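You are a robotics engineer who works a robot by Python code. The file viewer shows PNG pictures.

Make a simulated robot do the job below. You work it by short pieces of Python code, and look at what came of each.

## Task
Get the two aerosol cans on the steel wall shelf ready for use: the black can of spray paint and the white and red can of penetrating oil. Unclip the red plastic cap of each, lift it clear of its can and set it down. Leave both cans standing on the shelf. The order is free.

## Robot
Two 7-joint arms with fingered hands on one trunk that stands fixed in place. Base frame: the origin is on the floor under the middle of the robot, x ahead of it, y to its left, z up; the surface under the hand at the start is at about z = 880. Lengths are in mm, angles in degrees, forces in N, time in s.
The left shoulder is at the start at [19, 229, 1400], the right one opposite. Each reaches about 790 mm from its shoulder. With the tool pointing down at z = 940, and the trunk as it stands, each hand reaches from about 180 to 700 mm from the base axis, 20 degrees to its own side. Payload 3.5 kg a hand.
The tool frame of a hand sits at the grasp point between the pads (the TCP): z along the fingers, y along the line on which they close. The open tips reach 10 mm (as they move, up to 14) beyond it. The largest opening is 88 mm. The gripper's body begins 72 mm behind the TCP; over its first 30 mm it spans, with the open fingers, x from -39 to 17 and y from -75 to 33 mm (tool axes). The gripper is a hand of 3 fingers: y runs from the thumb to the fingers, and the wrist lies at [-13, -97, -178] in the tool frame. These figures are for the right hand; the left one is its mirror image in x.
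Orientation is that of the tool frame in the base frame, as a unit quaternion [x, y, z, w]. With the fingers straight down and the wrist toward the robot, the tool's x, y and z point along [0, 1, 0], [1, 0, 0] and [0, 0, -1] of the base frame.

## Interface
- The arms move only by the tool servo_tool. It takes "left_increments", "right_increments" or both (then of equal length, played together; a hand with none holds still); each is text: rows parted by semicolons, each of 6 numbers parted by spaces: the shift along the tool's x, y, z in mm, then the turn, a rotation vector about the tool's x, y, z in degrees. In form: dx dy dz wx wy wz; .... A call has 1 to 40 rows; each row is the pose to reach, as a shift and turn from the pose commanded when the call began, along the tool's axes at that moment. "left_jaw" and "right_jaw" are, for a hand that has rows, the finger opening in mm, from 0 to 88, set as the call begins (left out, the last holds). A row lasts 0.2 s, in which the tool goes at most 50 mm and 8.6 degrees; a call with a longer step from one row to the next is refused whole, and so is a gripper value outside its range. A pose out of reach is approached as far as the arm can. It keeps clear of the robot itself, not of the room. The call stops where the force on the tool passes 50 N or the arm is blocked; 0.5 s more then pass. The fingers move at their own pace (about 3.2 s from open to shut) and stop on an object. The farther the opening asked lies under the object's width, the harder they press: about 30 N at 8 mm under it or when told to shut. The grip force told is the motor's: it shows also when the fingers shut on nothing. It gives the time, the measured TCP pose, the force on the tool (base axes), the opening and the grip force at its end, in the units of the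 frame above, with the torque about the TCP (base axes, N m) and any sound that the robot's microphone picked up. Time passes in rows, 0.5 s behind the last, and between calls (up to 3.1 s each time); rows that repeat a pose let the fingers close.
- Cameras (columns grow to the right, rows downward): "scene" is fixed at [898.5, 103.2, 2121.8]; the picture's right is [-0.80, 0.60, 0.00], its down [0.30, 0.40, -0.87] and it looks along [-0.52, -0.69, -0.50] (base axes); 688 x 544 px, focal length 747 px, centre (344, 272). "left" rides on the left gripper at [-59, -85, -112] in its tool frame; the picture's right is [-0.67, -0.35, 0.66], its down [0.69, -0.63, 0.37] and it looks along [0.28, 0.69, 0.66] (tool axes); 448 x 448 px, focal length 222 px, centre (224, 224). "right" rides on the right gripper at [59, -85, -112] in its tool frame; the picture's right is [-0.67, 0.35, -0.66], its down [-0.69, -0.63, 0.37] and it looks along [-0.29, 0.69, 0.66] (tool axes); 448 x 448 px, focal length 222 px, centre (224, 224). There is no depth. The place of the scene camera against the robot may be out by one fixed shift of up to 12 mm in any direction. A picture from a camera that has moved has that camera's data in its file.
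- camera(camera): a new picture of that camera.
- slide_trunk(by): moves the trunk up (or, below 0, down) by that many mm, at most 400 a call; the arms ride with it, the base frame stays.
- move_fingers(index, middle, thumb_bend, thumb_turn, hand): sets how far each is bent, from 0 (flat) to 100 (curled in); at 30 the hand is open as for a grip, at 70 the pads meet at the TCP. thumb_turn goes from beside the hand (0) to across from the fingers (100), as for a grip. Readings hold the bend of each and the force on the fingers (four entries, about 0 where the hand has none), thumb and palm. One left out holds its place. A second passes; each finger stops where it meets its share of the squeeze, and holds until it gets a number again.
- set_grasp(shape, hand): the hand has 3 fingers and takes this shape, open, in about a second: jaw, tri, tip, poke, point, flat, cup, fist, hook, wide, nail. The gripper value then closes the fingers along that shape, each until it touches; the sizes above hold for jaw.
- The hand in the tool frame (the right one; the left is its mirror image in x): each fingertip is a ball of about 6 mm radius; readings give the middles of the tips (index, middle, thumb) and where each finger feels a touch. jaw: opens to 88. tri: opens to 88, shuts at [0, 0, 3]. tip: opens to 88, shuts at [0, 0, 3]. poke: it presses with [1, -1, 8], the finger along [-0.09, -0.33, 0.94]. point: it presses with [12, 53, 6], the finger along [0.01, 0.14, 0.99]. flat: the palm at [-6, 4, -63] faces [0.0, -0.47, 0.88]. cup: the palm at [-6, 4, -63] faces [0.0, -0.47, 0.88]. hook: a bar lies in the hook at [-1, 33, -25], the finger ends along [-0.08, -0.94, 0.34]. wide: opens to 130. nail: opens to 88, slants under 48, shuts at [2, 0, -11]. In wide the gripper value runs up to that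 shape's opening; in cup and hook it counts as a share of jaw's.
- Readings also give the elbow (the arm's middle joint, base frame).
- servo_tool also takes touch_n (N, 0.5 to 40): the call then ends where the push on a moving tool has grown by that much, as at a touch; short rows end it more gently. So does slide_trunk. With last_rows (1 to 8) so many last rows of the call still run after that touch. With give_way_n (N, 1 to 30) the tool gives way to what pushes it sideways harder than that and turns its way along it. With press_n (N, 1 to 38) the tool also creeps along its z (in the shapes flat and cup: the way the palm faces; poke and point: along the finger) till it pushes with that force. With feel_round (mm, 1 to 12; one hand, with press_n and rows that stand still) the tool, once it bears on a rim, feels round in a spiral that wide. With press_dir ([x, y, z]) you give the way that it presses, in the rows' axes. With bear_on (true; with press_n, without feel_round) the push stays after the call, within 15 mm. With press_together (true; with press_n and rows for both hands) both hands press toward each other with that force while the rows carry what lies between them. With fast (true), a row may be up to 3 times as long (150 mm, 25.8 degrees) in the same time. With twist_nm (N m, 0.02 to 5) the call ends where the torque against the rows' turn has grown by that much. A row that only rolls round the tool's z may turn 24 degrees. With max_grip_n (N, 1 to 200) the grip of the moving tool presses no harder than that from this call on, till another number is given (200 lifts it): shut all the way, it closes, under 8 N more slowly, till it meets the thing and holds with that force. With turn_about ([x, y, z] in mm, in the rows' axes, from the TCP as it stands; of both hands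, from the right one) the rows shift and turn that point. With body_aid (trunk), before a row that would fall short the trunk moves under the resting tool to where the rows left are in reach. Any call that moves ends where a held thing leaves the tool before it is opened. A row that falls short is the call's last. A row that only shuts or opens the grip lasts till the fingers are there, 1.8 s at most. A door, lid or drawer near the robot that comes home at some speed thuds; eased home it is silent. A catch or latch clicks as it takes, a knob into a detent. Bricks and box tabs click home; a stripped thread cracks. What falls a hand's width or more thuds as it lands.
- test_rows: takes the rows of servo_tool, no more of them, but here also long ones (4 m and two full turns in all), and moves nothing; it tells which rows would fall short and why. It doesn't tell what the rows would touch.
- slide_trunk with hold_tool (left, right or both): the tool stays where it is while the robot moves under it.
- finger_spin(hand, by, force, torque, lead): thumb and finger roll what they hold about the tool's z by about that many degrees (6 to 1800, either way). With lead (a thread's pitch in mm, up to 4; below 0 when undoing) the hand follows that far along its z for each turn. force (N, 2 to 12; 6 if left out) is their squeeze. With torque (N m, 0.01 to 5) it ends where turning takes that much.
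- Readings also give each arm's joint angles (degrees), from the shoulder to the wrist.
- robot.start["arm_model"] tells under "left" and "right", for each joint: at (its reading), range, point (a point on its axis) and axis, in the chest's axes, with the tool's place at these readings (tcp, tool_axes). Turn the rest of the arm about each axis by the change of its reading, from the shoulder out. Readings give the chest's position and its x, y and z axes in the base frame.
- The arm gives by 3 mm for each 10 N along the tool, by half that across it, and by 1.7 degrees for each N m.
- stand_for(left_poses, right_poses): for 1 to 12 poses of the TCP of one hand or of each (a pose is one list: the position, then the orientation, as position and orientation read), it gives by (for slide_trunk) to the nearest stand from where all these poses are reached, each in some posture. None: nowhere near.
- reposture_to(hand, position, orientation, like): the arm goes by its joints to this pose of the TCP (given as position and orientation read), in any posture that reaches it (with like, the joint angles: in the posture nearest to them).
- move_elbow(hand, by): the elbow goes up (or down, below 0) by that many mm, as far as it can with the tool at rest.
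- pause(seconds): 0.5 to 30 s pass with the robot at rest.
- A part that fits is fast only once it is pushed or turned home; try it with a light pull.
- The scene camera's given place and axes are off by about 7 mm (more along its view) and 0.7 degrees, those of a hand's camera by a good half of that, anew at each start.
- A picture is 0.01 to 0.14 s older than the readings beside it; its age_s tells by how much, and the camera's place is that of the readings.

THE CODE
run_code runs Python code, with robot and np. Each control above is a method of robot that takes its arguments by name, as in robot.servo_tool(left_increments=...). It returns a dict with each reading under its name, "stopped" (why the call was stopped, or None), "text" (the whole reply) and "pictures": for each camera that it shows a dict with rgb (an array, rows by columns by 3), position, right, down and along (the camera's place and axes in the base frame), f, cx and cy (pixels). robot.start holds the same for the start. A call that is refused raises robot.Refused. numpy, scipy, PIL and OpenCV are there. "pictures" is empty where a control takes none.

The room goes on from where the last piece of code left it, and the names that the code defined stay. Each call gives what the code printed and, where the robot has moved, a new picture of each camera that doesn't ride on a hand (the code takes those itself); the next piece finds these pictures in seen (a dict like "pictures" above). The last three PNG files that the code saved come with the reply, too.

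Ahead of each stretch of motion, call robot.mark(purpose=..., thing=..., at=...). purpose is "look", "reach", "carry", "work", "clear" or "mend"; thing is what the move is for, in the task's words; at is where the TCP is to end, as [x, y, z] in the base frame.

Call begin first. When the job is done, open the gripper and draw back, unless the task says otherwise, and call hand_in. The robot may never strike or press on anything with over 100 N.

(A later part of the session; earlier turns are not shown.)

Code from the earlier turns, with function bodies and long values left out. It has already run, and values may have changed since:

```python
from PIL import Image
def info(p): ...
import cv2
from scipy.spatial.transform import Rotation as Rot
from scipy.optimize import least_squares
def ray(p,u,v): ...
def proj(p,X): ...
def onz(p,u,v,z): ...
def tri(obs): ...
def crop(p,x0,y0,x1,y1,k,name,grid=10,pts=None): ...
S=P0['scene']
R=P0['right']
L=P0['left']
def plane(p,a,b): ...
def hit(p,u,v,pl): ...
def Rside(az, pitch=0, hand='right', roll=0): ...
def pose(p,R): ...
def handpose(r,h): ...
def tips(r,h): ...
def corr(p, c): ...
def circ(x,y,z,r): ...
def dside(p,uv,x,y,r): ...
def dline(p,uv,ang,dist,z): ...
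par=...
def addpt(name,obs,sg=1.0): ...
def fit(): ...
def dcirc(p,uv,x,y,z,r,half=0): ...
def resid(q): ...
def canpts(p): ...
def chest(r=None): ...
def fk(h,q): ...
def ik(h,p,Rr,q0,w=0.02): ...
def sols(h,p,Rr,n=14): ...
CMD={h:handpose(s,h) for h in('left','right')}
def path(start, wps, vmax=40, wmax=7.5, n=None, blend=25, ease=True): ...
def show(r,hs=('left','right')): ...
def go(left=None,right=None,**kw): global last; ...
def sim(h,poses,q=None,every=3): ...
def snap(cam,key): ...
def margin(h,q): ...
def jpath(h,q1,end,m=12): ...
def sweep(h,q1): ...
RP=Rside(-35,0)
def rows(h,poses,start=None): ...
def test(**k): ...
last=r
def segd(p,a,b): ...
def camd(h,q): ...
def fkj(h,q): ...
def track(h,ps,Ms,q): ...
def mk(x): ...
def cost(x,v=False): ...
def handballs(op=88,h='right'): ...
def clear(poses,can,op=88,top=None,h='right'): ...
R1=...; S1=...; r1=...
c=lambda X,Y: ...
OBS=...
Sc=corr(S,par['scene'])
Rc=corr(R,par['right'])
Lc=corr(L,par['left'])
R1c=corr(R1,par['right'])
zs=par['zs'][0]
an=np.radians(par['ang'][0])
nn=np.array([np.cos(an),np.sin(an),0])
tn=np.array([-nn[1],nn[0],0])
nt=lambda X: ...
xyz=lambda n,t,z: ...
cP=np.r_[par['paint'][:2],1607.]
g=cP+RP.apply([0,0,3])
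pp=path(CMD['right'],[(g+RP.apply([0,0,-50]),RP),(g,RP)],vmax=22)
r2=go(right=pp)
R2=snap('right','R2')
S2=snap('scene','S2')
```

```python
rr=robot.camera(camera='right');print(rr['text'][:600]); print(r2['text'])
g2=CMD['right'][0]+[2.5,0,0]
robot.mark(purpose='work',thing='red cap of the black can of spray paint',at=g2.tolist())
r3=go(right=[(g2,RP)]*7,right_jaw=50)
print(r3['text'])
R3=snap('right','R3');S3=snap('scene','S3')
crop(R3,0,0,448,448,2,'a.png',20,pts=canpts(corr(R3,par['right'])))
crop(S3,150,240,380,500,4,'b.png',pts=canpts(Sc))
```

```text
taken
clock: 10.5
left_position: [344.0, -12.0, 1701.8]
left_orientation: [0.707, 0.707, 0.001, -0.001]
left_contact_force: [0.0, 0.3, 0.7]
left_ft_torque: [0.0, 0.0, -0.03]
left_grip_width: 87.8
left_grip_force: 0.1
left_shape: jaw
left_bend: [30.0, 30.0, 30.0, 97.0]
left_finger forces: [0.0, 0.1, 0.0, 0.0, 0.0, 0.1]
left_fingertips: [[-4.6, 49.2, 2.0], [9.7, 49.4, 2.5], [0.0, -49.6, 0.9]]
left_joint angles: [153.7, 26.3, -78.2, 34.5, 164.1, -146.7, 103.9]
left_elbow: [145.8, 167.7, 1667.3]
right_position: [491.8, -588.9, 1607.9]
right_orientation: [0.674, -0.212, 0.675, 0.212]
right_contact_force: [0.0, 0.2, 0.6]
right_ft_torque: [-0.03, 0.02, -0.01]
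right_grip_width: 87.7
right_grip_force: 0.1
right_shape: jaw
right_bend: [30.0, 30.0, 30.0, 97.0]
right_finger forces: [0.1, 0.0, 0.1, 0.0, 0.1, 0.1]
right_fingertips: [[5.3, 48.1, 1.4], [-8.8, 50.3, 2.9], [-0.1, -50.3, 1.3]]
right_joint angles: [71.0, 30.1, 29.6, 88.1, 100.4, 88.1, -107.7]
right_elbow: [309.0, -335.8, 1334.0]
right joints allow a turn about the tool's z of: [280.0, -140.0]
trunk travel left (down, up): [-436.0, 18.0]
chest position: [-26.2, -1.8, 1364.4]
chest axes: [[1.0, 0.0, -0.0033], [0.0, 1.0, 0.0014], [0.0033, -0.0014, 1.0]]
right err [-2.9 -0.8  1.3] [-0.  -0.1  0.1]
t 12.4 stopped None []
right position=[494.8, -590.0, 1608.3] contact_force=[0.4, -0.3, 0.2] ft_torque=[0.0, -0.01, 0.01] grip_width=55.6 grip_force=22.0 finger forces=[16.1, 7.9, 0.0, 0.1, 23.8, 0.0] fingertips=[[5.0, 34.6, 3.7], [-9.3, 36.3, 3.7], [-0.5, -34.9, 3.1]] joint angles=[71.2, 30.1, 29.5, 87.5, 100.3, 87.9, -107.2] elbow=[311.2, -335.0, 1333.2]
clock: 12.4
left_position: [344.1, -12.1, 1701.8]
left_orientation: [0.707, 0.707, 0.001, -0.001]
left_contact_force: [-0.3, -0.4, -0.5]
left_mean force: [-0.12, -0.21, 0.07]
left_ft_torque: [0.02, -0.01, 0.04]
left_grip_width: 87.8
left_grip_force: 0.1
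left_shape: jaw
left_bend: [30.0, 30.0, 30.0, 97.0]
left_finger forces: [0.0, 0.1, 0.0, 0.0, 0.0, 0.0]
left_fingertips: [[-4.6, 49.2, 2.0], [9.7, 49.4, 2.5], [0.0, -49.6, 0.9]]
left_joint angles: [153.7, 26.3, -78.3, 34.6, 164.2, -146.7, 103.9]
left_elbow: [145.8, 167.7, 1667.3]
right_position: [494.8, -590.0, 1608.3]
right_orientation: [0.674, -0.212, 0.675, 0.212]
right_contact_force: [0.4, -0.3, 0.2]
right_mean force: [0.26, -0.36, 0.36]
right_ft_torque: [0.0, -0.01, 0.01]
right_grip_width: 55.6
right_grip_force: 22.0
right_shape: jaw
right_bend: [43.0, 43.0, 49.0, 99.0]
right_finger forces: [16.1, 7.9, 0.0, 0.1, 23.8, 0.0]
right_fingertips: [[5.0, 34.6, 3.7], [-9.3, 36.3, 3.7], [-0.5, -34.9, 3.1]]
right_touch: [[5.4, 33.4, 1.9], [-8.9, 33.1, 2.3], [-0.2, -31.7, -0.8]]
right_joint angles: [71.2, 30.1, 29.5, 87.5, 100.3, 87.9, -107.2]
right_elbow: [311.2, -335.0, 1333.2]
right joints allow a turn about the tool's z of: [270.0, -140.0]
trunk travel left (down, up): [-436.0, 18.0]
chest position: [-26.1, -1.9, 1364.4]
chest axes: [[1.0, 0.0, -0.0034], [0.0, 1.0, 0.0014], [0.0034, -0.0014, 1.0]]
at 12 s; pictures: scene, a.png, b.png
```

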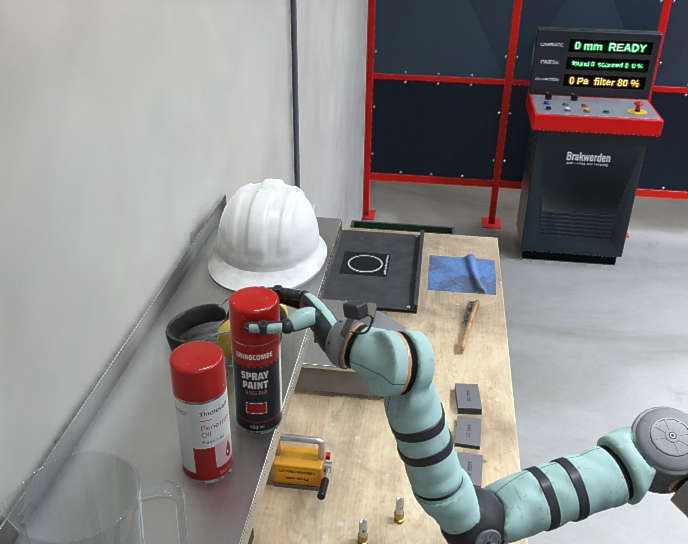

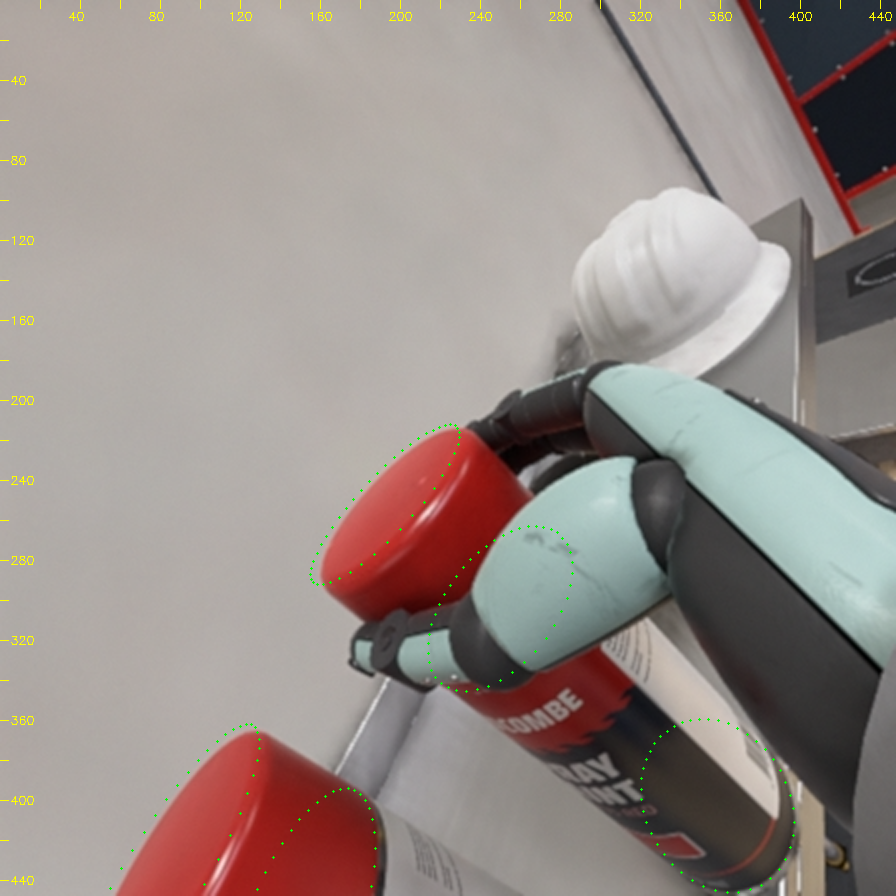

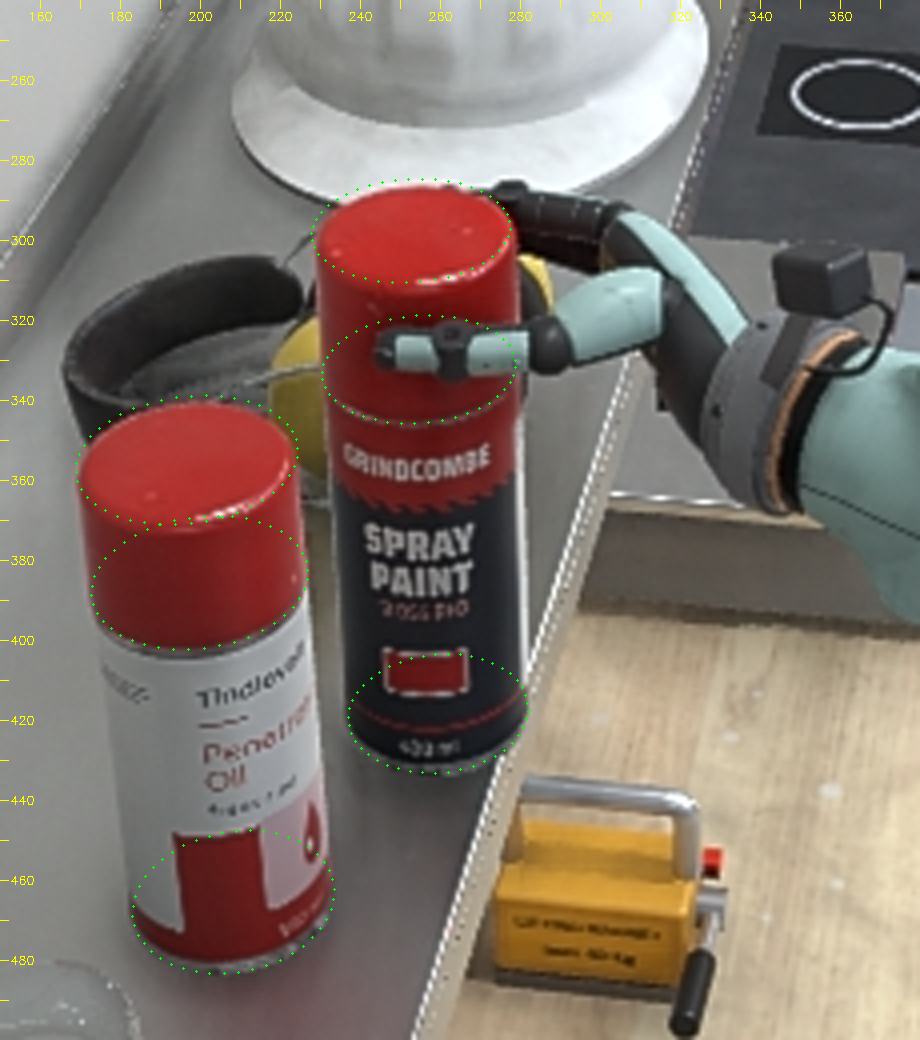

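```python
g3=g2+[0,0,10]
robot.mark(purpose='work',thing='red cap of the black can of spray paint',at=g3.tolist())
r4=go(right=[(g2+[0,0,z],RP) for z in (0.3,1,2.5,5,8,10,10,10)],right_jaw=44)
print(r4['right_mean force'],[l for l in r4['text'].split('\n') if not l.startswith(('left','right'))])
R4=snap('right','R4');S4=snap('scene','S4')
crop(R4,0,0,448,448,2,'a.png',20,pts=canpts(corr(R4,par['right'])))
crop(S4,150,240,380,500,4,'b.png',pts=canpts(Sc))
```

```text
right err [-3.5  1.7  1.1] [-0.  -0.1  0.1]
t 14.7 stopped None []
right position=[494.2, -587.5, 1618.1] contact_force=[0.3, -0.3, -4.1] ft_torque=[0.03, 0.0, 0.0] grip_width=55.6 grip_force=29.6 finger forces=[18.9, 9.0, 0.1, 0.1, 27.2, 0.0] fingertips=[[5.2, 35.3, 3.0], [-9.8, 35.2, 3.3], [-0.5, -34.9, 3.1]] joint angles=[73.0, 30.5, 29.1, 86.3, 99.8, 88.2, -107.8] elbow=[315.0, -333.7, 1342.8]
[0.0, 0.01, -3.78] ['clock: 14.7', 'trunk travel left (down, up): [-436.0, 18.0]', 'chest position: [-26.6, -2.8, 1363.9]', 'chest axes: [[1.0, 0.0, -0.0037], [0.0, 1.0, 0.0019], [0.0037, -0.0019, 1.0]]']
at 15 s; pictures: scene, a.png, b.png
```

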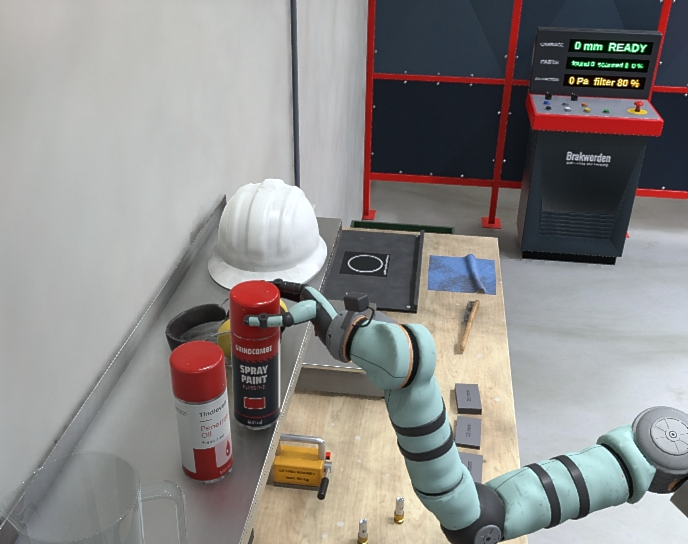

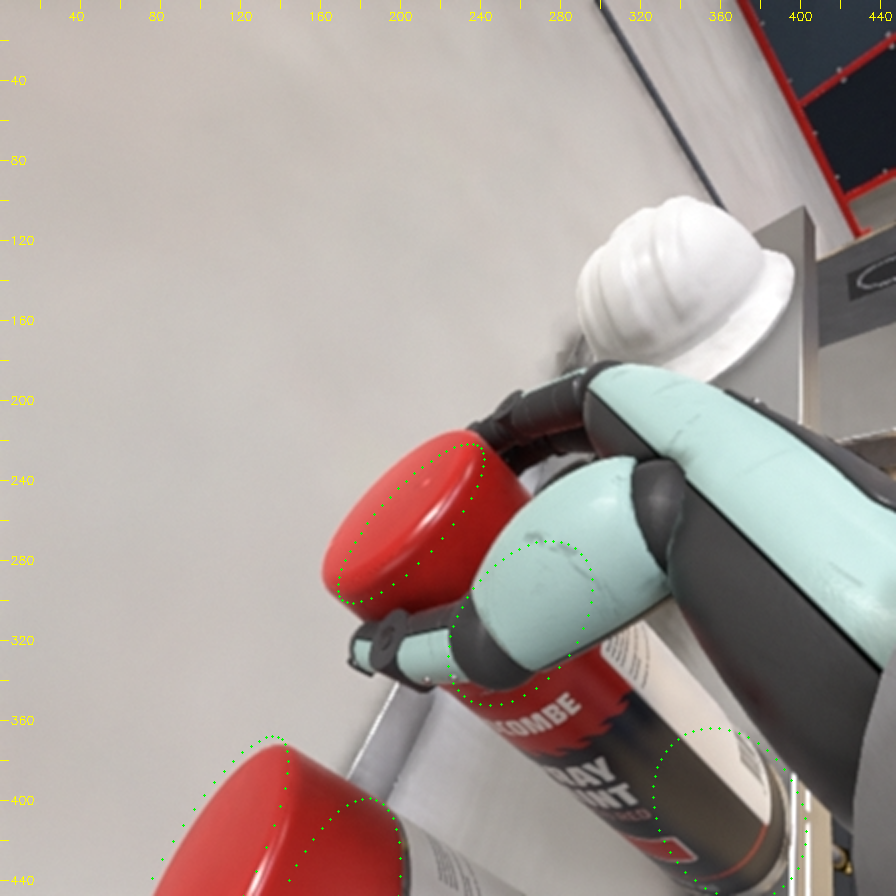

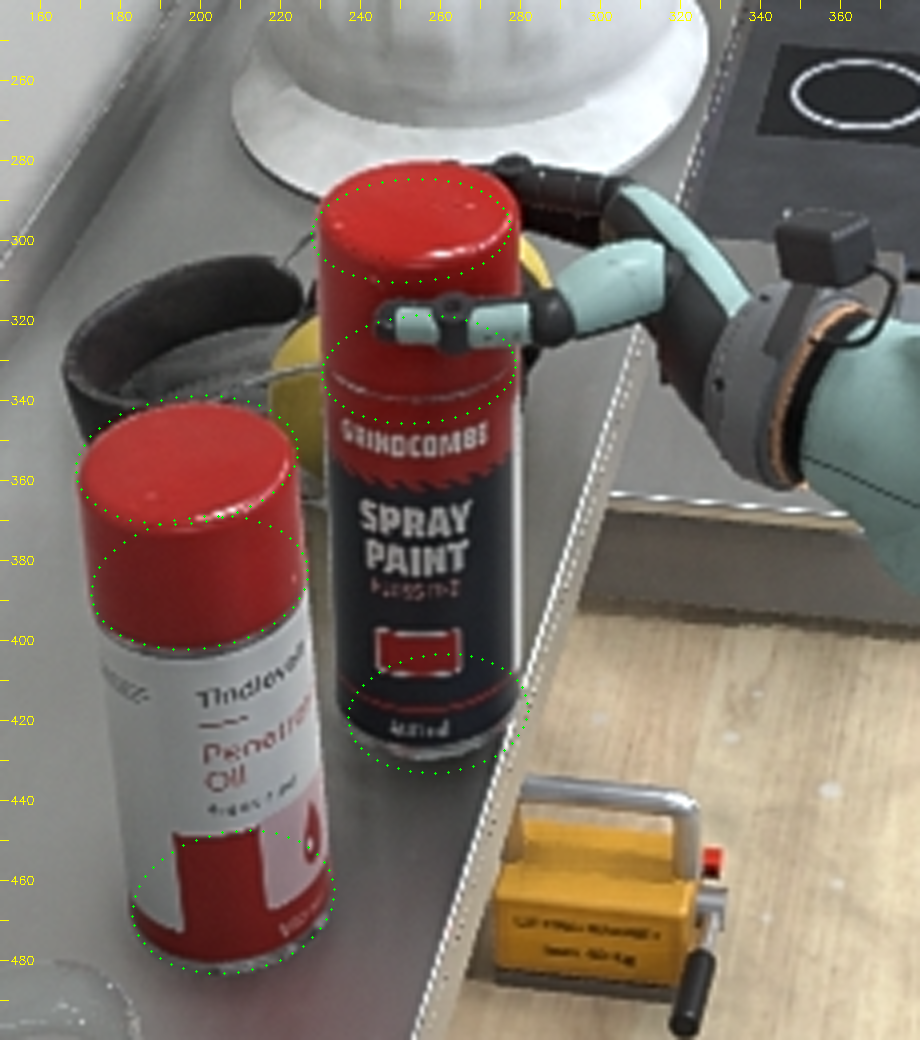

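```python
def rect(p,z,x0=0,x1=900,y0=-700,y1=200,st=2):
    xs=np.arange(x1,x0,-st);ys=np.arange(y1,y0,-st);X,Y=np.meshgrid(xs,ys,indexing='ij')
    uv=proj(p,np.stack([X,Y,np.full_like(X,z)],-1).astype(float)).astype(np.float32)-.5
    im=cv2.remap(p['rgb'],uv[...,0],uv[...,1],cv2.INTER_LINEAR)
    for x in range(x0,x1,100): cv2.line(im,(0,(x1-x)//st),(im.shape[1],(x1-x)//st),(0,160,0),1);cv2.putText(im,str(x),(2,(x1-x)//st-2),0,.35,(255,0,0))
    for y in range(y0,y1,100): cv2.line(im,((y1-y)//st,0),((y1-y)//st,im.shape[0]),(0,160,0),1);cv2.putText(im,str(y),((y1-y)//st,10),0,.35,(255,0,0))
    return im
Image.fromarray(np.hstack([rect(Lc,880),rect(Rc,880),rect(Sc,880)])).save('a.png')
def Rdown(az,tilt=0):
    a=np.radians(az);y=np.array([np.cos(a),np.sin(a),0]);z=np.array([0,0,-1.]);return Rot.from_matrix(np.stack([np.cross(y,z),y,z],1))*Rot.from_euler('x',-tilt,degrees=True)
for M in ([480,-120,1330],[480,-170,1380],[450,-200,1420],[500,-100,1250]):
  for az in (0,-30,-60):
    M=np.array(M,float);Rl=Rdown(az);print(M,az,end=' ')
    test(left=[(M+[0,0,90],Rl),(M,Rl),(M+[0,0,60],Rl),([420,-80,1250],Rl),([350,-200,980],Rl),([350,-200,905],Rl)])
```

```text
[ 480. -120. 1330.] 0 left hand would fall short: row 6 (row 6: the arm would meet the robot's body; short by 52.0 mm and 0.0 degrees; the last pose is in reach with the trunk moved by -100.0 mm; with body_aid the robot looks for a place from which the rows are in reach)
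[ 480. -120. 1330.] -30 every row is in reach
[ 480. -120. 1330.] -60 every row is in reach
[ 480. -170. 1380.] 0 left hand would fall short: row 1, 3, 6 (row 1: the arm would meet the robot's body; short by 67.0 mm and 0.0 degrees; the last pose is in reach with the trunk moved by -100.0 mm; with body_aid the robot looks for a place from which the rows are in reach)
[ 480. -170. 1380.] -30 every row is in reach
[ 480. -170. 1380.] -60 every row is in reach
[ 450. -200. 1420.] 0 left hand would fall short: row 1, 2, 3, 4, 6 (row 1: the arm would meet the robot's body; short by 118.0 mm and 0.0 degrees; the last pose is in reach with the trunk moved by -100.0 mm; with body_aid the robot looks for a place from which the rows are in reach)
[ 450. -200. 1420.] -30 left hand would fall short: row 1, 3 (row 1: the arm would meet the robot's body; short by 58.0 mm and 6.0 degrees; another posture of the arm reaches the last pose; with body_aid the robot looks for a place from which the rows are in reach)
[ 450. -200. 1420.] -60 left hand would fall short: row 1 (row 1: the arm would meet the robot's body; short by 32.0 mm and 7.0 degrees; another posture of the arm reaches the last pose; with body_aid the robot looks for a place from which the rows are in reach)
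[ 500. -100. 1250.] 0 left hand would fall short: row 6 (row 6: the arm would meet the robot's body; short by 54.0 mm and 0.0 degrees; the last pose is in reach with the trunk moved by -100.0 mm; with body_aid the robot looks for a place from which the rows are in reach)
[ 500. -100. 1250.] -30 every row is in reach
[ 500. -100. 1250.] -60 every row is in reach
at 15 s; pictures: scene, a.png
```

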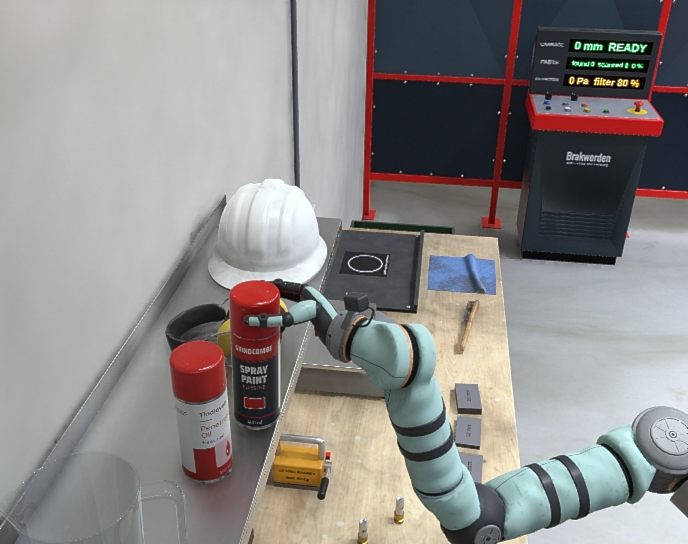

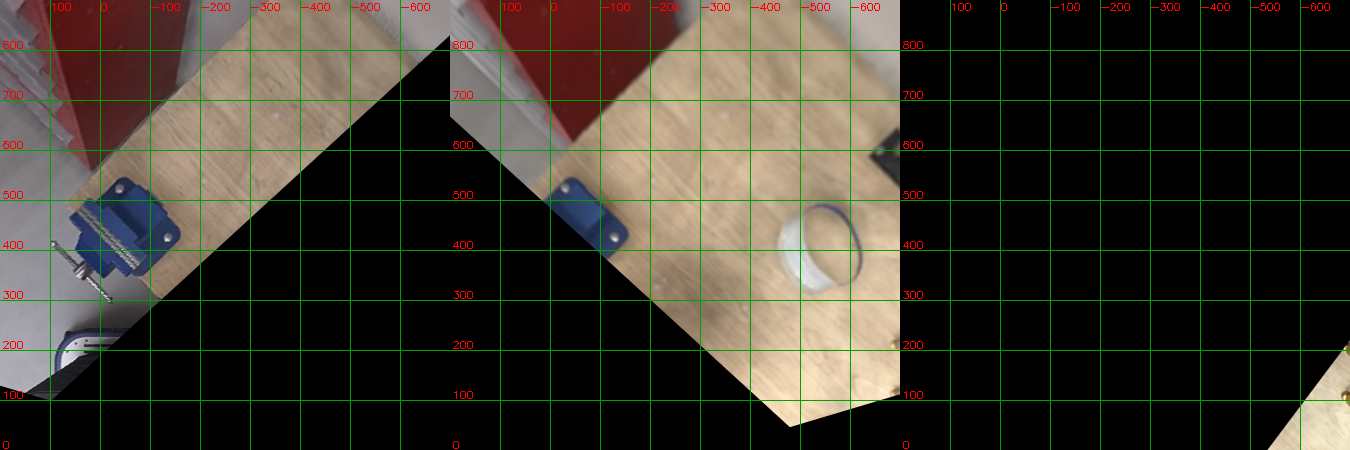

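```python
g4=g2+nn*4+[0,0,-0.5]
robot.mark(purpose='mend',thing='black can of spray paint',at=g4.tolist())
r=go(right=[(g3+(g4-g3)*t,RP) for t in (.35,.75,1)])
gB=g4+RP.apply([0,0,7]);gB[2]=1528
robot.mark(purpose='reach',thing='black can of spray paint',at=gB.tolist())
pp=[(g4,RP)]*4+path((g4,RP),[(gB,RP)],vmax=22)
r5=go(right=pp,right_jaw=88)
R5=snap('right','R5');S5=snap('scene','S5')
crop(R5,0,0,448,448,2,'a.png',20,pts=canpts(corr(R5,par['right'])))
crop(S5,150,240,380,500,4,'b.png',pts=canpts(Sc))
```

```text
right err [-4.4  0.1  3.3] [-0.  -0.1  0.1]
t 15.8 stopped None []
right position=[496.1, -592.0, 1609.8] contact_force=[0.5, -0.1, -2.5] ft_torque=[0.02, 0.01, 0.0] grip_width=55.6 grip_force=30.1 finger forces=[18.7, 8.9, 0.0, 0.0, 27.1, 0.0] fingertips=[[5.2, 35.3, 3.0], [-8.2, 35.9, 2.8], [0.6, -35.4, 3.0]] joint angles=[71.4, 30.3, 29.5, 86.8, 100.5, 87.5, -106.8] elbow=[309.5, -334.2, 1336.5]
right err [-3.2 -0.2  2.8] [-0.  -0.1  0.1]
t 19.8 stopped None []
right position=[503.1, -596.3, 1530.8] contact_force=[-0.8, -0.7, 0.7] ft_torque=[-0.04, -0.02, 0.02] grip_width=84.5 grip_force=0.1 finger forces=[0.0, 0.0, 0.1, 0.0, 0.0, 0.0] fingertips=[[4.7, 49.1, 1.5], [-10.4, 50.2, 2.7], [0.4, -50.0, 0.9]] joint angles=[59.3, 26.4, 30.9, 93.2, 102.7, 84.1, -99.9] elbow=[294.7, -337.2, 1267.0]
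at 20 s; pictures: scene, a.png, b.png
```

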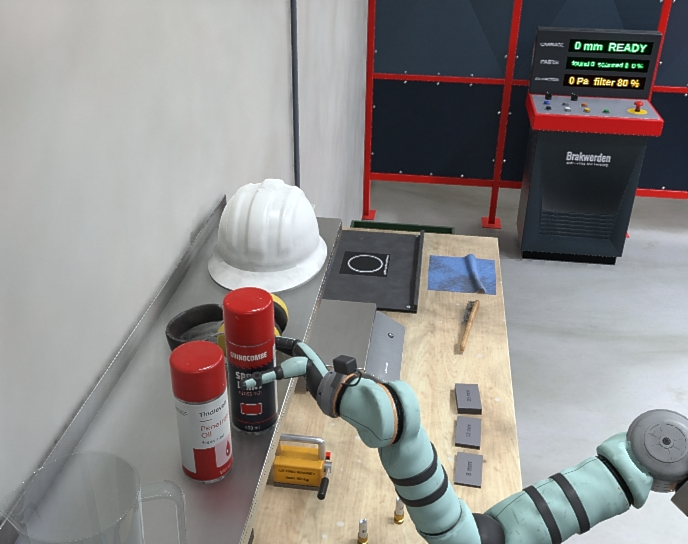

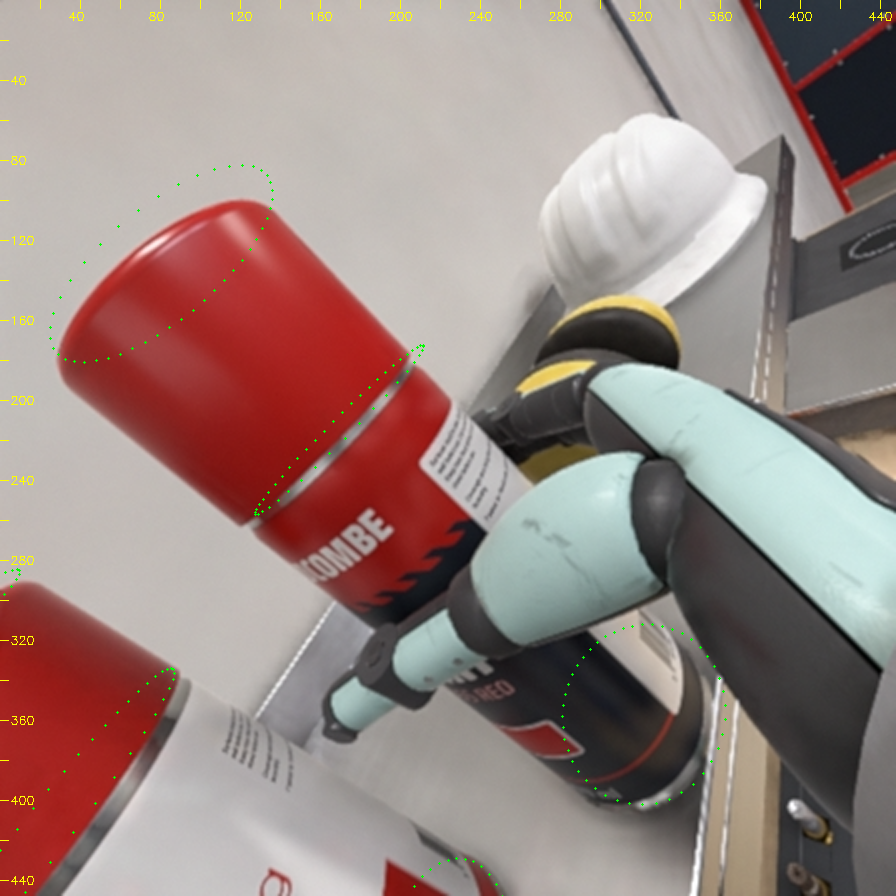

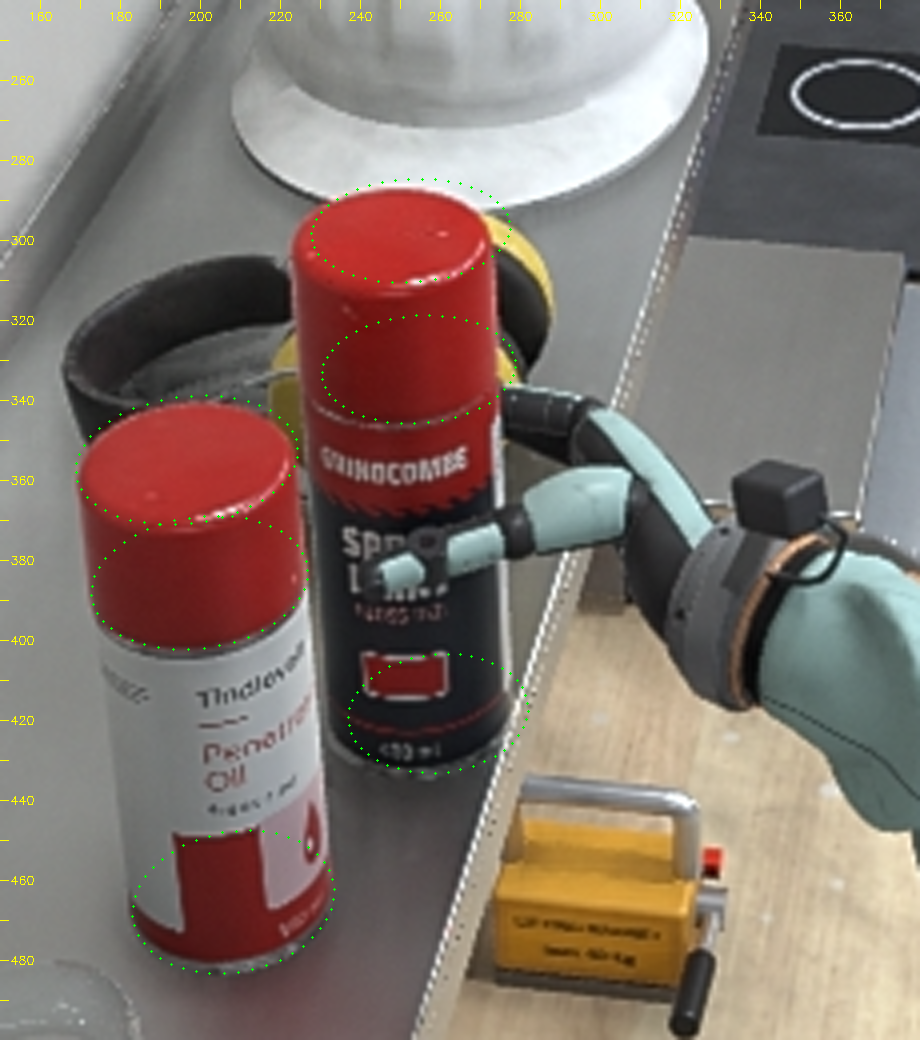

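```python
def sync():
    for h in CMD: CMD[h]=handpose(last,h)
sync()
gB=CMD['right'][0]+RP.apply([0,0,1.5])
robot.mark(purpose='reach',thing='black can of spray paint',at=gB.tolist())
r6=go(right=[(gB,RP)]*6,right_jaw=42);print(r6.get('right_touch'),r6['right_bend'])
sync()
R6=snap('right','R6');S6=snap('scene','S6')
crop(R6,0,0,448,448,2,'a.png',20)
crop(S6,150,240,380,500,4,'b.png',pts=canpts(Sc))
for M,aR,aL in (([480,-150,1270],25,-60),([480,-170,1300],20,-60),([490,-130,1250],30,-50)):
    M=np.array(M,float);Rl=Rdown(aL);Rr=Rside(aR);cap=M+[0,0,76]
    wr=[(gB+[0,0,18],RP),(gB+[0,0,22]-nn*110,RP),(M,Rr),(M,Rr),(M-[0,0,30],Rr)]
    wl=[CMD['left'],CMD['left'],(cap+[0,0,80],Rl),(cap,Rl),(cap+[0,0,50],Rl)]
    print(M,aR,aL);test(left=wl,right=wr)
    sim('right',path(CMD['right'],wr),every=100);sim('left',path(CMD['left'],wl[2:4]),every=100)
    for C in (xyz(375,115,905),xyz(375,35,905)): test(left=wl+[([420,-80,1250],Rl),(C+[0,0,70],Rdown(-60)),(C,Rdown(-60))])
```

```text
right err [ 0.2  1.2 -0.5] [ 0.1 -0.1  0. ]
t 21.2 stopped None []
right position=[504.5, -596.0, 1530.3] contact_force=[0.7, -0.3, -0.6] ft_torque=[0.07, -0.01, -0.02] grip_width=68.8 grip_force=29.8 finger forces=[20.3, 8.9, 0.0, 0.1, 29.5, 0.0] fingertips=[[4.6, 35.3, 4.4], [-8.6, 36.1, 3.4], [1.3, -35.0, 5.6]] joint angles=[59.5, 26.5, 30.8, 92.7, 102.6, 84.0, -99.6] elbow=[294.0, -335.6, 1268.6]
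[[6.5, 32.3, 3.3], [-8.6, 32.6, 3.3], [0.9, -32.0, -5.6]] [43.0, 43.0, 35.0, 99.0]
[ 480. -150. 1270.] 25 -60
every row is in reach
left fingertips at the last pose, as now bent (base frame): [[498.0, -194.0, 1397.0], [511.0, -188.0, 1396.0], [453.0, -106.0, 1398.0]]
right fingertips at the last pose, as now bent (base frame): [[499.0, -181.0, 1243.0], [499.0, -182.0, 1229.0], [471.0, -117.0, 1239.0]]
0 [ 503.5 -595.8 1541.9] [  61.    27.2   30.8   91.8  102.5   84.4 -100.7] e0.0 elb [ 298.7 -337.3 1277.2]
17 [ 480. -150. 1240.] [  4.1   0.5 -21.2 126.8 117.9  60.5 -71.5] e0.0 elb [  60.4 -232.2 1065.2]
0 [ 349.   -17.5 1691.5] [ 151.4   27.9  -76.1   39.8  160.4 -142.4  102.3] e0.1 elb [ 160.6  176.6 1663.9]
12 [ 480. -150. 1346.] [ 97.9  15.8 -54.8  66.4 107.6 -86.3  36.1] e0.0 elb [ 327.7  186.8 1431.3]
every row is in reach
every row is in reach
[ 480. -170. 1300.] 20 -60
every row is in reach
left fingertips at the last pose, as now bent (base frame): [[498.0, -214.0, 1427.0], [511.0, -208.0, 1426.0], [453.0, -126.0, 1428.0]]
right fingertips at the last pose, as now bent (base frame): [[496.0, -202.0, 1274.0], [496.0, -203.0, 1260.0], [474.0, -136.0, 1269.0]]
0 [ 503.4 -595.7 1541.9] [  61.    27.2   30.8   91.9  102.5   84.4 -100.7] e0.0 elb [ 298.7 -337.3 1277.3]
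16 [ 480. -170. 1270.] [  7.9  -0.7 -19.4 129.6 114.1  68.9 -77.4] e0.0 elb [  80.4 -225.6 1069.1]
0 [ 349.1  -18.3 1692.5] [ 151.6   27.4  -76.1   38.9  160.5 -142.6  102.1] e0.1 elb [ 159.9  174.2 1663.7]
12 [ 480. -170. 1376.] [104.3  12.6 -55.9  57.7 112.1 -86.3  33.6] e0.0 elb [ 317.   160.3 1458.3]
every row is in reach
every row is in reach
[ 490. -130. 1250.] 30 -50
every row is in reach
left fingertips at the last pose, as now bent (base frame): [[516.0, -170.0, 1377.0], [527.0, -162.0, 1376.0], [456.0, -91.0, 1377.0]]
right fingertips at the last pose, as now bent (base frame): [[512.0, -159.0, 1223.0], [511.0, -160.0, 1209.0], [478.0, -98.0, 1219.0]]
0 [ 503.5 -595.9 1541.8] [  61.    27.2   30.8   91.8  102.5   84.4 -100.6] e0.0 elb [ 298.7 -337.3 1277.2]
18 [ 490. -130. 1220.] [  3.6   0.4 -20.9 122.6 123.1  52.7 -68.9] e0.0 elb [  57.6 -231.8 1064.8]
0 [ 349.4  -16.7 1690.9] [ 151.4   28.   -76.3   40.2  160.5 -142.4  102.8] e0.1 elb [ 160.7  177.6 1664. ]
12 [ 490. -130. 1326.] [ 96.2  19.5 -58.6  72.7 102.  -84.8  48.3] e0.0 elb [ 330.9  207.7 1426.3]
every row is in reach
every row is in reach
at 21 s; pictures: scene, a.png, b.png
```

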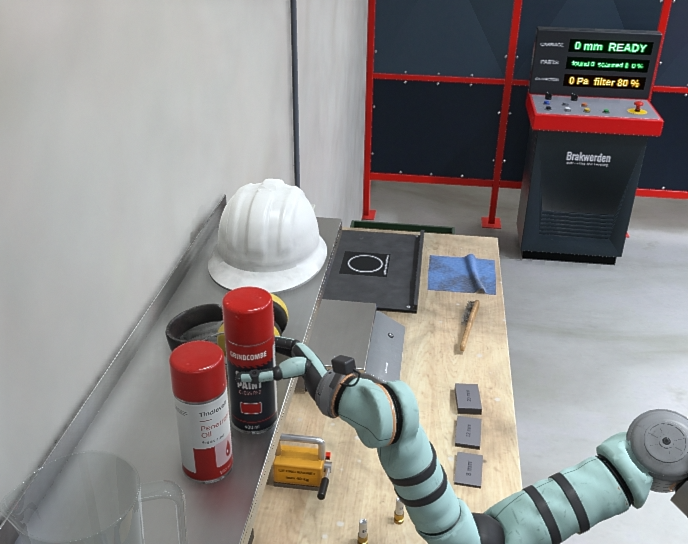

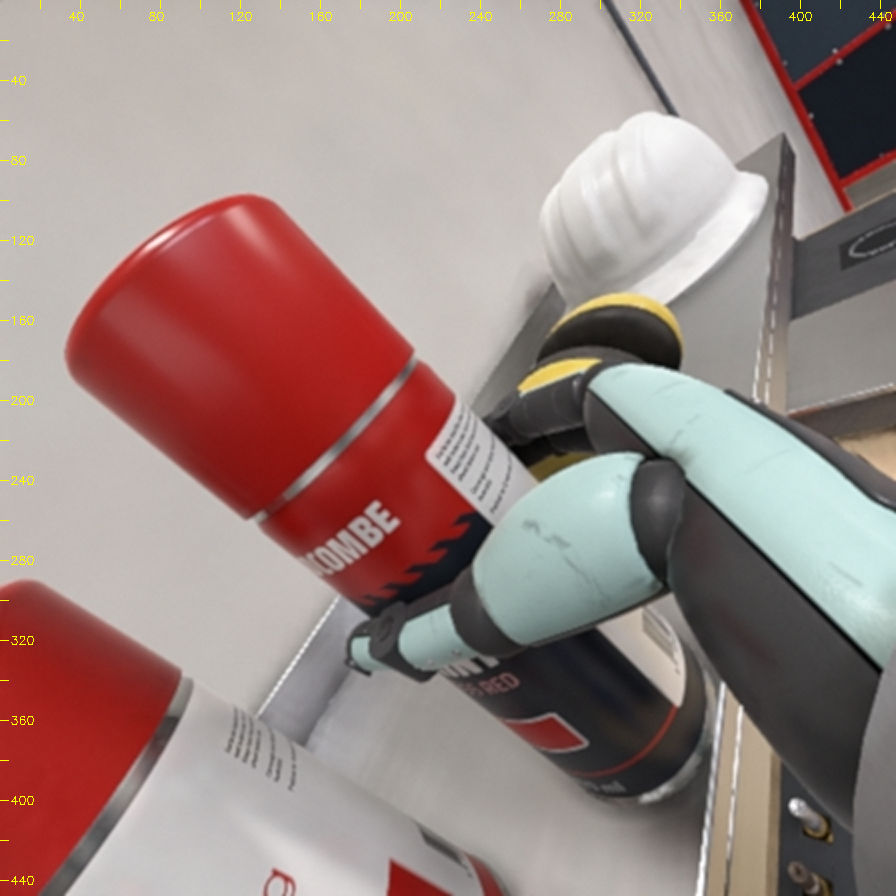

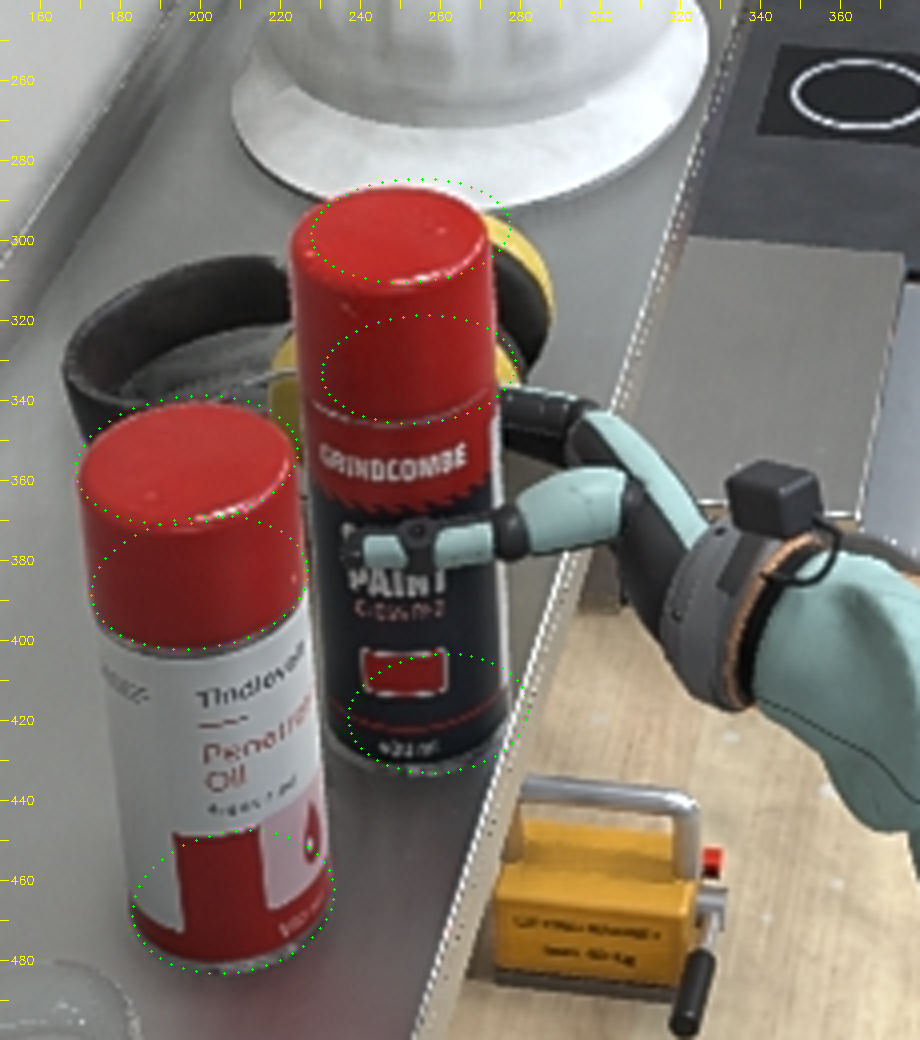

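```python
homeP=(CMD['right'][0].copy(),RP)
M=np.array([480,-170,1300.]);RM=Rside(20);RL=Rdown(-60)
capT=np.array([74,0,-7.])   # middle of the cap in the right tool frame
cap=M+RM.apply(capT)
h0=homeP[0]
pr=path(CMD['right'],[(h0+[0,0,20],RP),(h0+[0,0,20]-nn*105,RP),(M,RM)],vmax=36,blend=16,n=20)
pl=path(CMD['left'],[(cap+[0,0,85],RL)],n=20)
print(np.array([nt(p) for p,_ in pr]))
print([round(float(clear([l],[*(r_[0]+r_[1].apply(capT))[:2],32,0,r_[0][2]+101],h='left')[0])) for l,r_ in zip(pl,pr)],clear(pr,'oil',60).min())
t=robot.test_rows(left_increments=rows('left',pl),right_increments=rows('right',pr))['text'];print(t)
if 'every row' in t:
    robot.mark(purpose='carry',thing='black can of spray paint',at=M.tolist())
    r7=go(left=pl,right=pr,left_jaw=88);sync()
    R7=snap('right','R7');L7=snap('left','L7')
    def cappts(p,r,capT,R_=31.3,hh=26.4):
        c_=handpose(r,'right')[0]+handpose(r,'right')[1].apply(capT)
        return list(proj(p,circ(c_[0],c_[1],c_[2]+hh,R_)[::4]))+list(proj(p,circ(c_[0],c_[1],c_[2]-hh,R_)[::4]))+list(proj(p,tips(r,'left')))+list(proj(p,tips(r,'right')))
    crop(R7,0,0,448,448,2,'a.png',20,pts=cappts(corr(R7,par['right']),r7,capT))
    crop(L7,0,0,448,448,2,'b.png',20,pts=cappts(corr(L7,par['left']),r7,capT))
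```

```text
[[ 778.3  -62.3 1540.5]
 [ 766.   -62.3 1549.8]
 [ 735.5  -62.3 1550.3]
 [ 704.5  -62.3 1550.3]
 [ 675.8  -59.5 1547.8]
 [ 658.2  -42.3 1532.6]
 [ 642.9  -22.1 1514.7]
 [ 627.6   -1.9 1496.9]
 [ 612.3   18.3 1479. ]
 [ 597.    38.4 1461.2]
 [ 581.7   58.6 1443.3]
 [ 566.4   78.8 1425.5]
 [ 551.1   99.  1407.6]
 [ 535.9  119.1 1389.8]
 [ 520.6  139.3 1371.9]
 [ 505.3  159.5 1354.1]
 [ 490.   179.7 1336.2]
 [ 474.7  199.8 1318.4]
 [ 464.   214.  1305.9]
 [ 458.9  220.6 1300. ]]
[540, 519, 480, 443, 407, 372, 336, 301, 266, 231, 198, 164, 130, 98, 67, 45, 39, 43, 47, 51] 30.483804855868833
every row is in reach
left fingertips at the last pose, as now bent (base frame): [[491.0, -217.0, 1460.0], [504.0, -210.0, 1459.0], [446.0, -128.0, 1461.0]]
right fingertips at the last pose, as now bent (base frame): [[496.0, -202.0, 1303.0], [496.0, -203.0, 1289.0], [474.0, -136.0, 1299.0]]
left err [-3.4 -0.   1.4] [-0.2 -0.2 -0.1]
right err [-0.4 -1.3 -1.7] [ 0.1  0.2 -0.1]
t 26.3 stopped None []
left position=[470.0, -172.4, 1460.4] contact_force=[0.1, -0.3, 0.2] ft_torque=[-0.01, -0.06, -0.01] grip_width=87.8 grip_force=0.1 finger forces=[0.0, 0.0, 0.0, 0.0, 0.0, 0.1] fingertips=[[-4.6, 49.2, 2.0], [9.7, 49.4, 2.5], [0.0, -49.6, 0.9]] joint angles=[114.9, 10.1, -50.2, 44.3, 119.6, -96.0, 32.1] elbow=[288.1, 135.1, 1506.4]
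right position=[479.6, -171.3, 1298.3] contact_force=[-0.7, -1.1, -4.9] ft_torque=[0.01, -0.05, -0.02] grip_width=65.8 grip_force=30.1 finger forces=[18.9, 8.1, 0.0, 0.1, 26.8, 0.1] fingertips=[[5.2, 33.3, 4.5], [-8.7, 34.9, 3.8], [-0.9, -35.4, 3.5]] joint angles=[17.9, 12.8, -25.1, 132.4, 110.9, 89.6, -77.5] elbow=[134.2, -290.4, 1091.1]
at 26 s; pictures: scene, a.png, b.png
```

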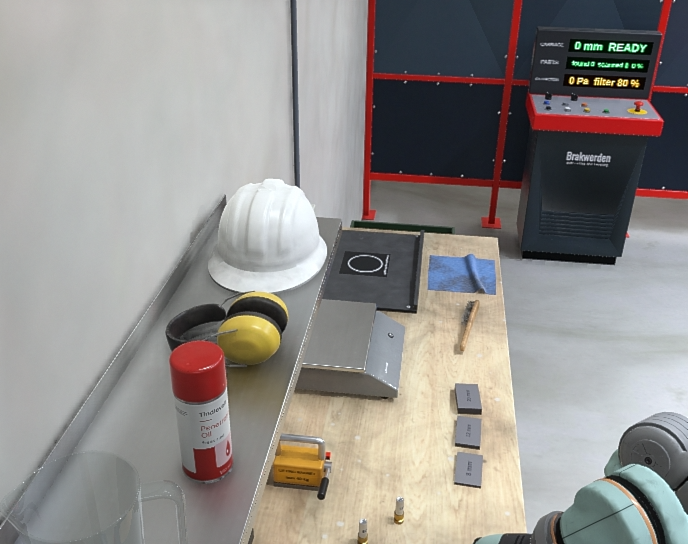

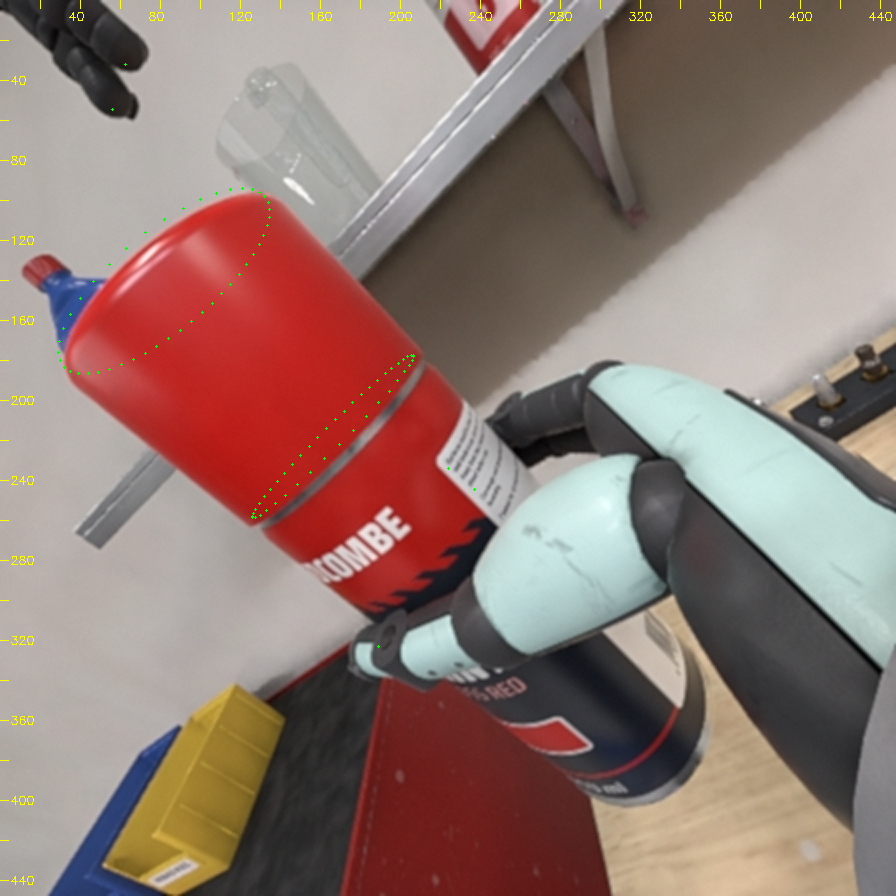

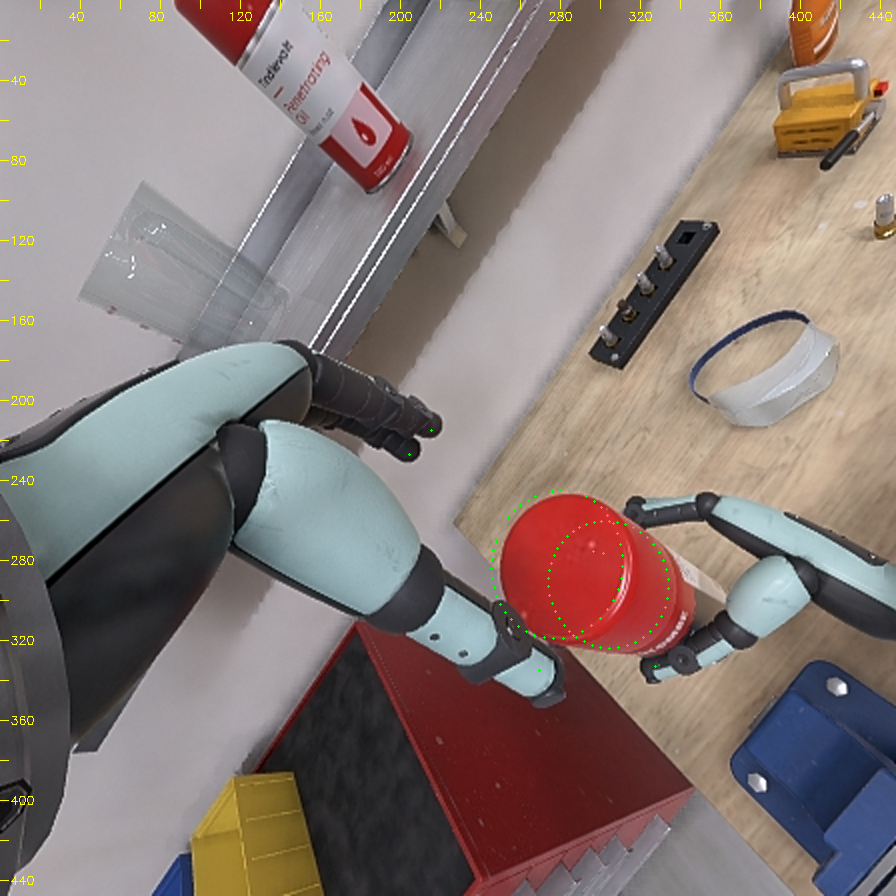

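```python
L7c=corr(L7,par['left']);R7c=corr(R7,par['right'])
pR,RR=handpose(r7,'right')
ys=np.arange(-80,80,.2);zz=np.arange(40,-120,-.2);Z,Y=np.meshgrid(zz,ys,indexing='ij')
X=pR+np.stack([np.full_like(Y,6),Y,Z],-1)@RR.as_matrix().T
uv=proj(L7c,X).astype(np.float32)-.5;im=cv2.remap(L7['rgb'],uv[...,0],uv[...,1],cv2.INTER_CUBIC)
for v in range(-120,41,20): cv2.line(im,(0,(40-v)*5),(800,(40-v)*5),(0,160,0),1);cv2.putText(im,str(v),(2,(40-v)*5-2),0,.4,(255,255,0))
for v in range(-80,81,20): cv2.line(im,((v+80)*5,0),((v+80)*5,800),(0,160,0),1);cv2.putText(im,str(v),((v+80)*5,12),0,.4,(255,255,0))
Image.fromarray(im).save('a.png')
def redmask(p):
    a=p['rgb'].astype(float);return (a[...,0]>1.7*a[...,1])&(a[...,0]>1.6*a[...,2])&(a[...,0]>70)
def fitcap(obs,x0,H):
    def f(x):
        r=[]
        for kind,p,uv in obs:
            uv=np.array(uv,float)
            if kind=='side': r.append(dside(p,uv,x[0],x[1],x[3]))
            elif kind=='seam': r.append(dcirc(p,uv,x[0],x[1],x[2]-H/2,x[3],1))
            else: r.append(dcirc(p,uv,x[0],x[1],x[2]+H/2-.7,x[3]-1.2,-1 if p['position'][2]>x[2]+H/2 else 1))
        return r
    o=least_squares(f,np.r_[x0,31.5]);print('fit',o.x,o.fun);return o.x
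xc=fitcap([('side',R7c,(150,112.5)),('side',R7c,(205,171.5)),('side',R7c,(45,199)),('side',R7c,(120,256)),('seam',R7c,(175,222)),('top',R7c,(75,118)),
 ('top',L7c,(250.5,282)),('top',L7c,(265,254)),('side',L7c,(320,267.5)),('side',L7c,(297,324))],cap,52.8)
print(RR.inv().apply(xc[:3]-pR))
```

```text
fit [ 470.2 -172.8 1371.1   31.7] [ 0.8  1.   1.  -0.9 -0.  -0.1 -0.2 -0.4 -3.3 -0.1]
[72.7 -2.  -9.5]
at 26 s; pictures: a.png
```

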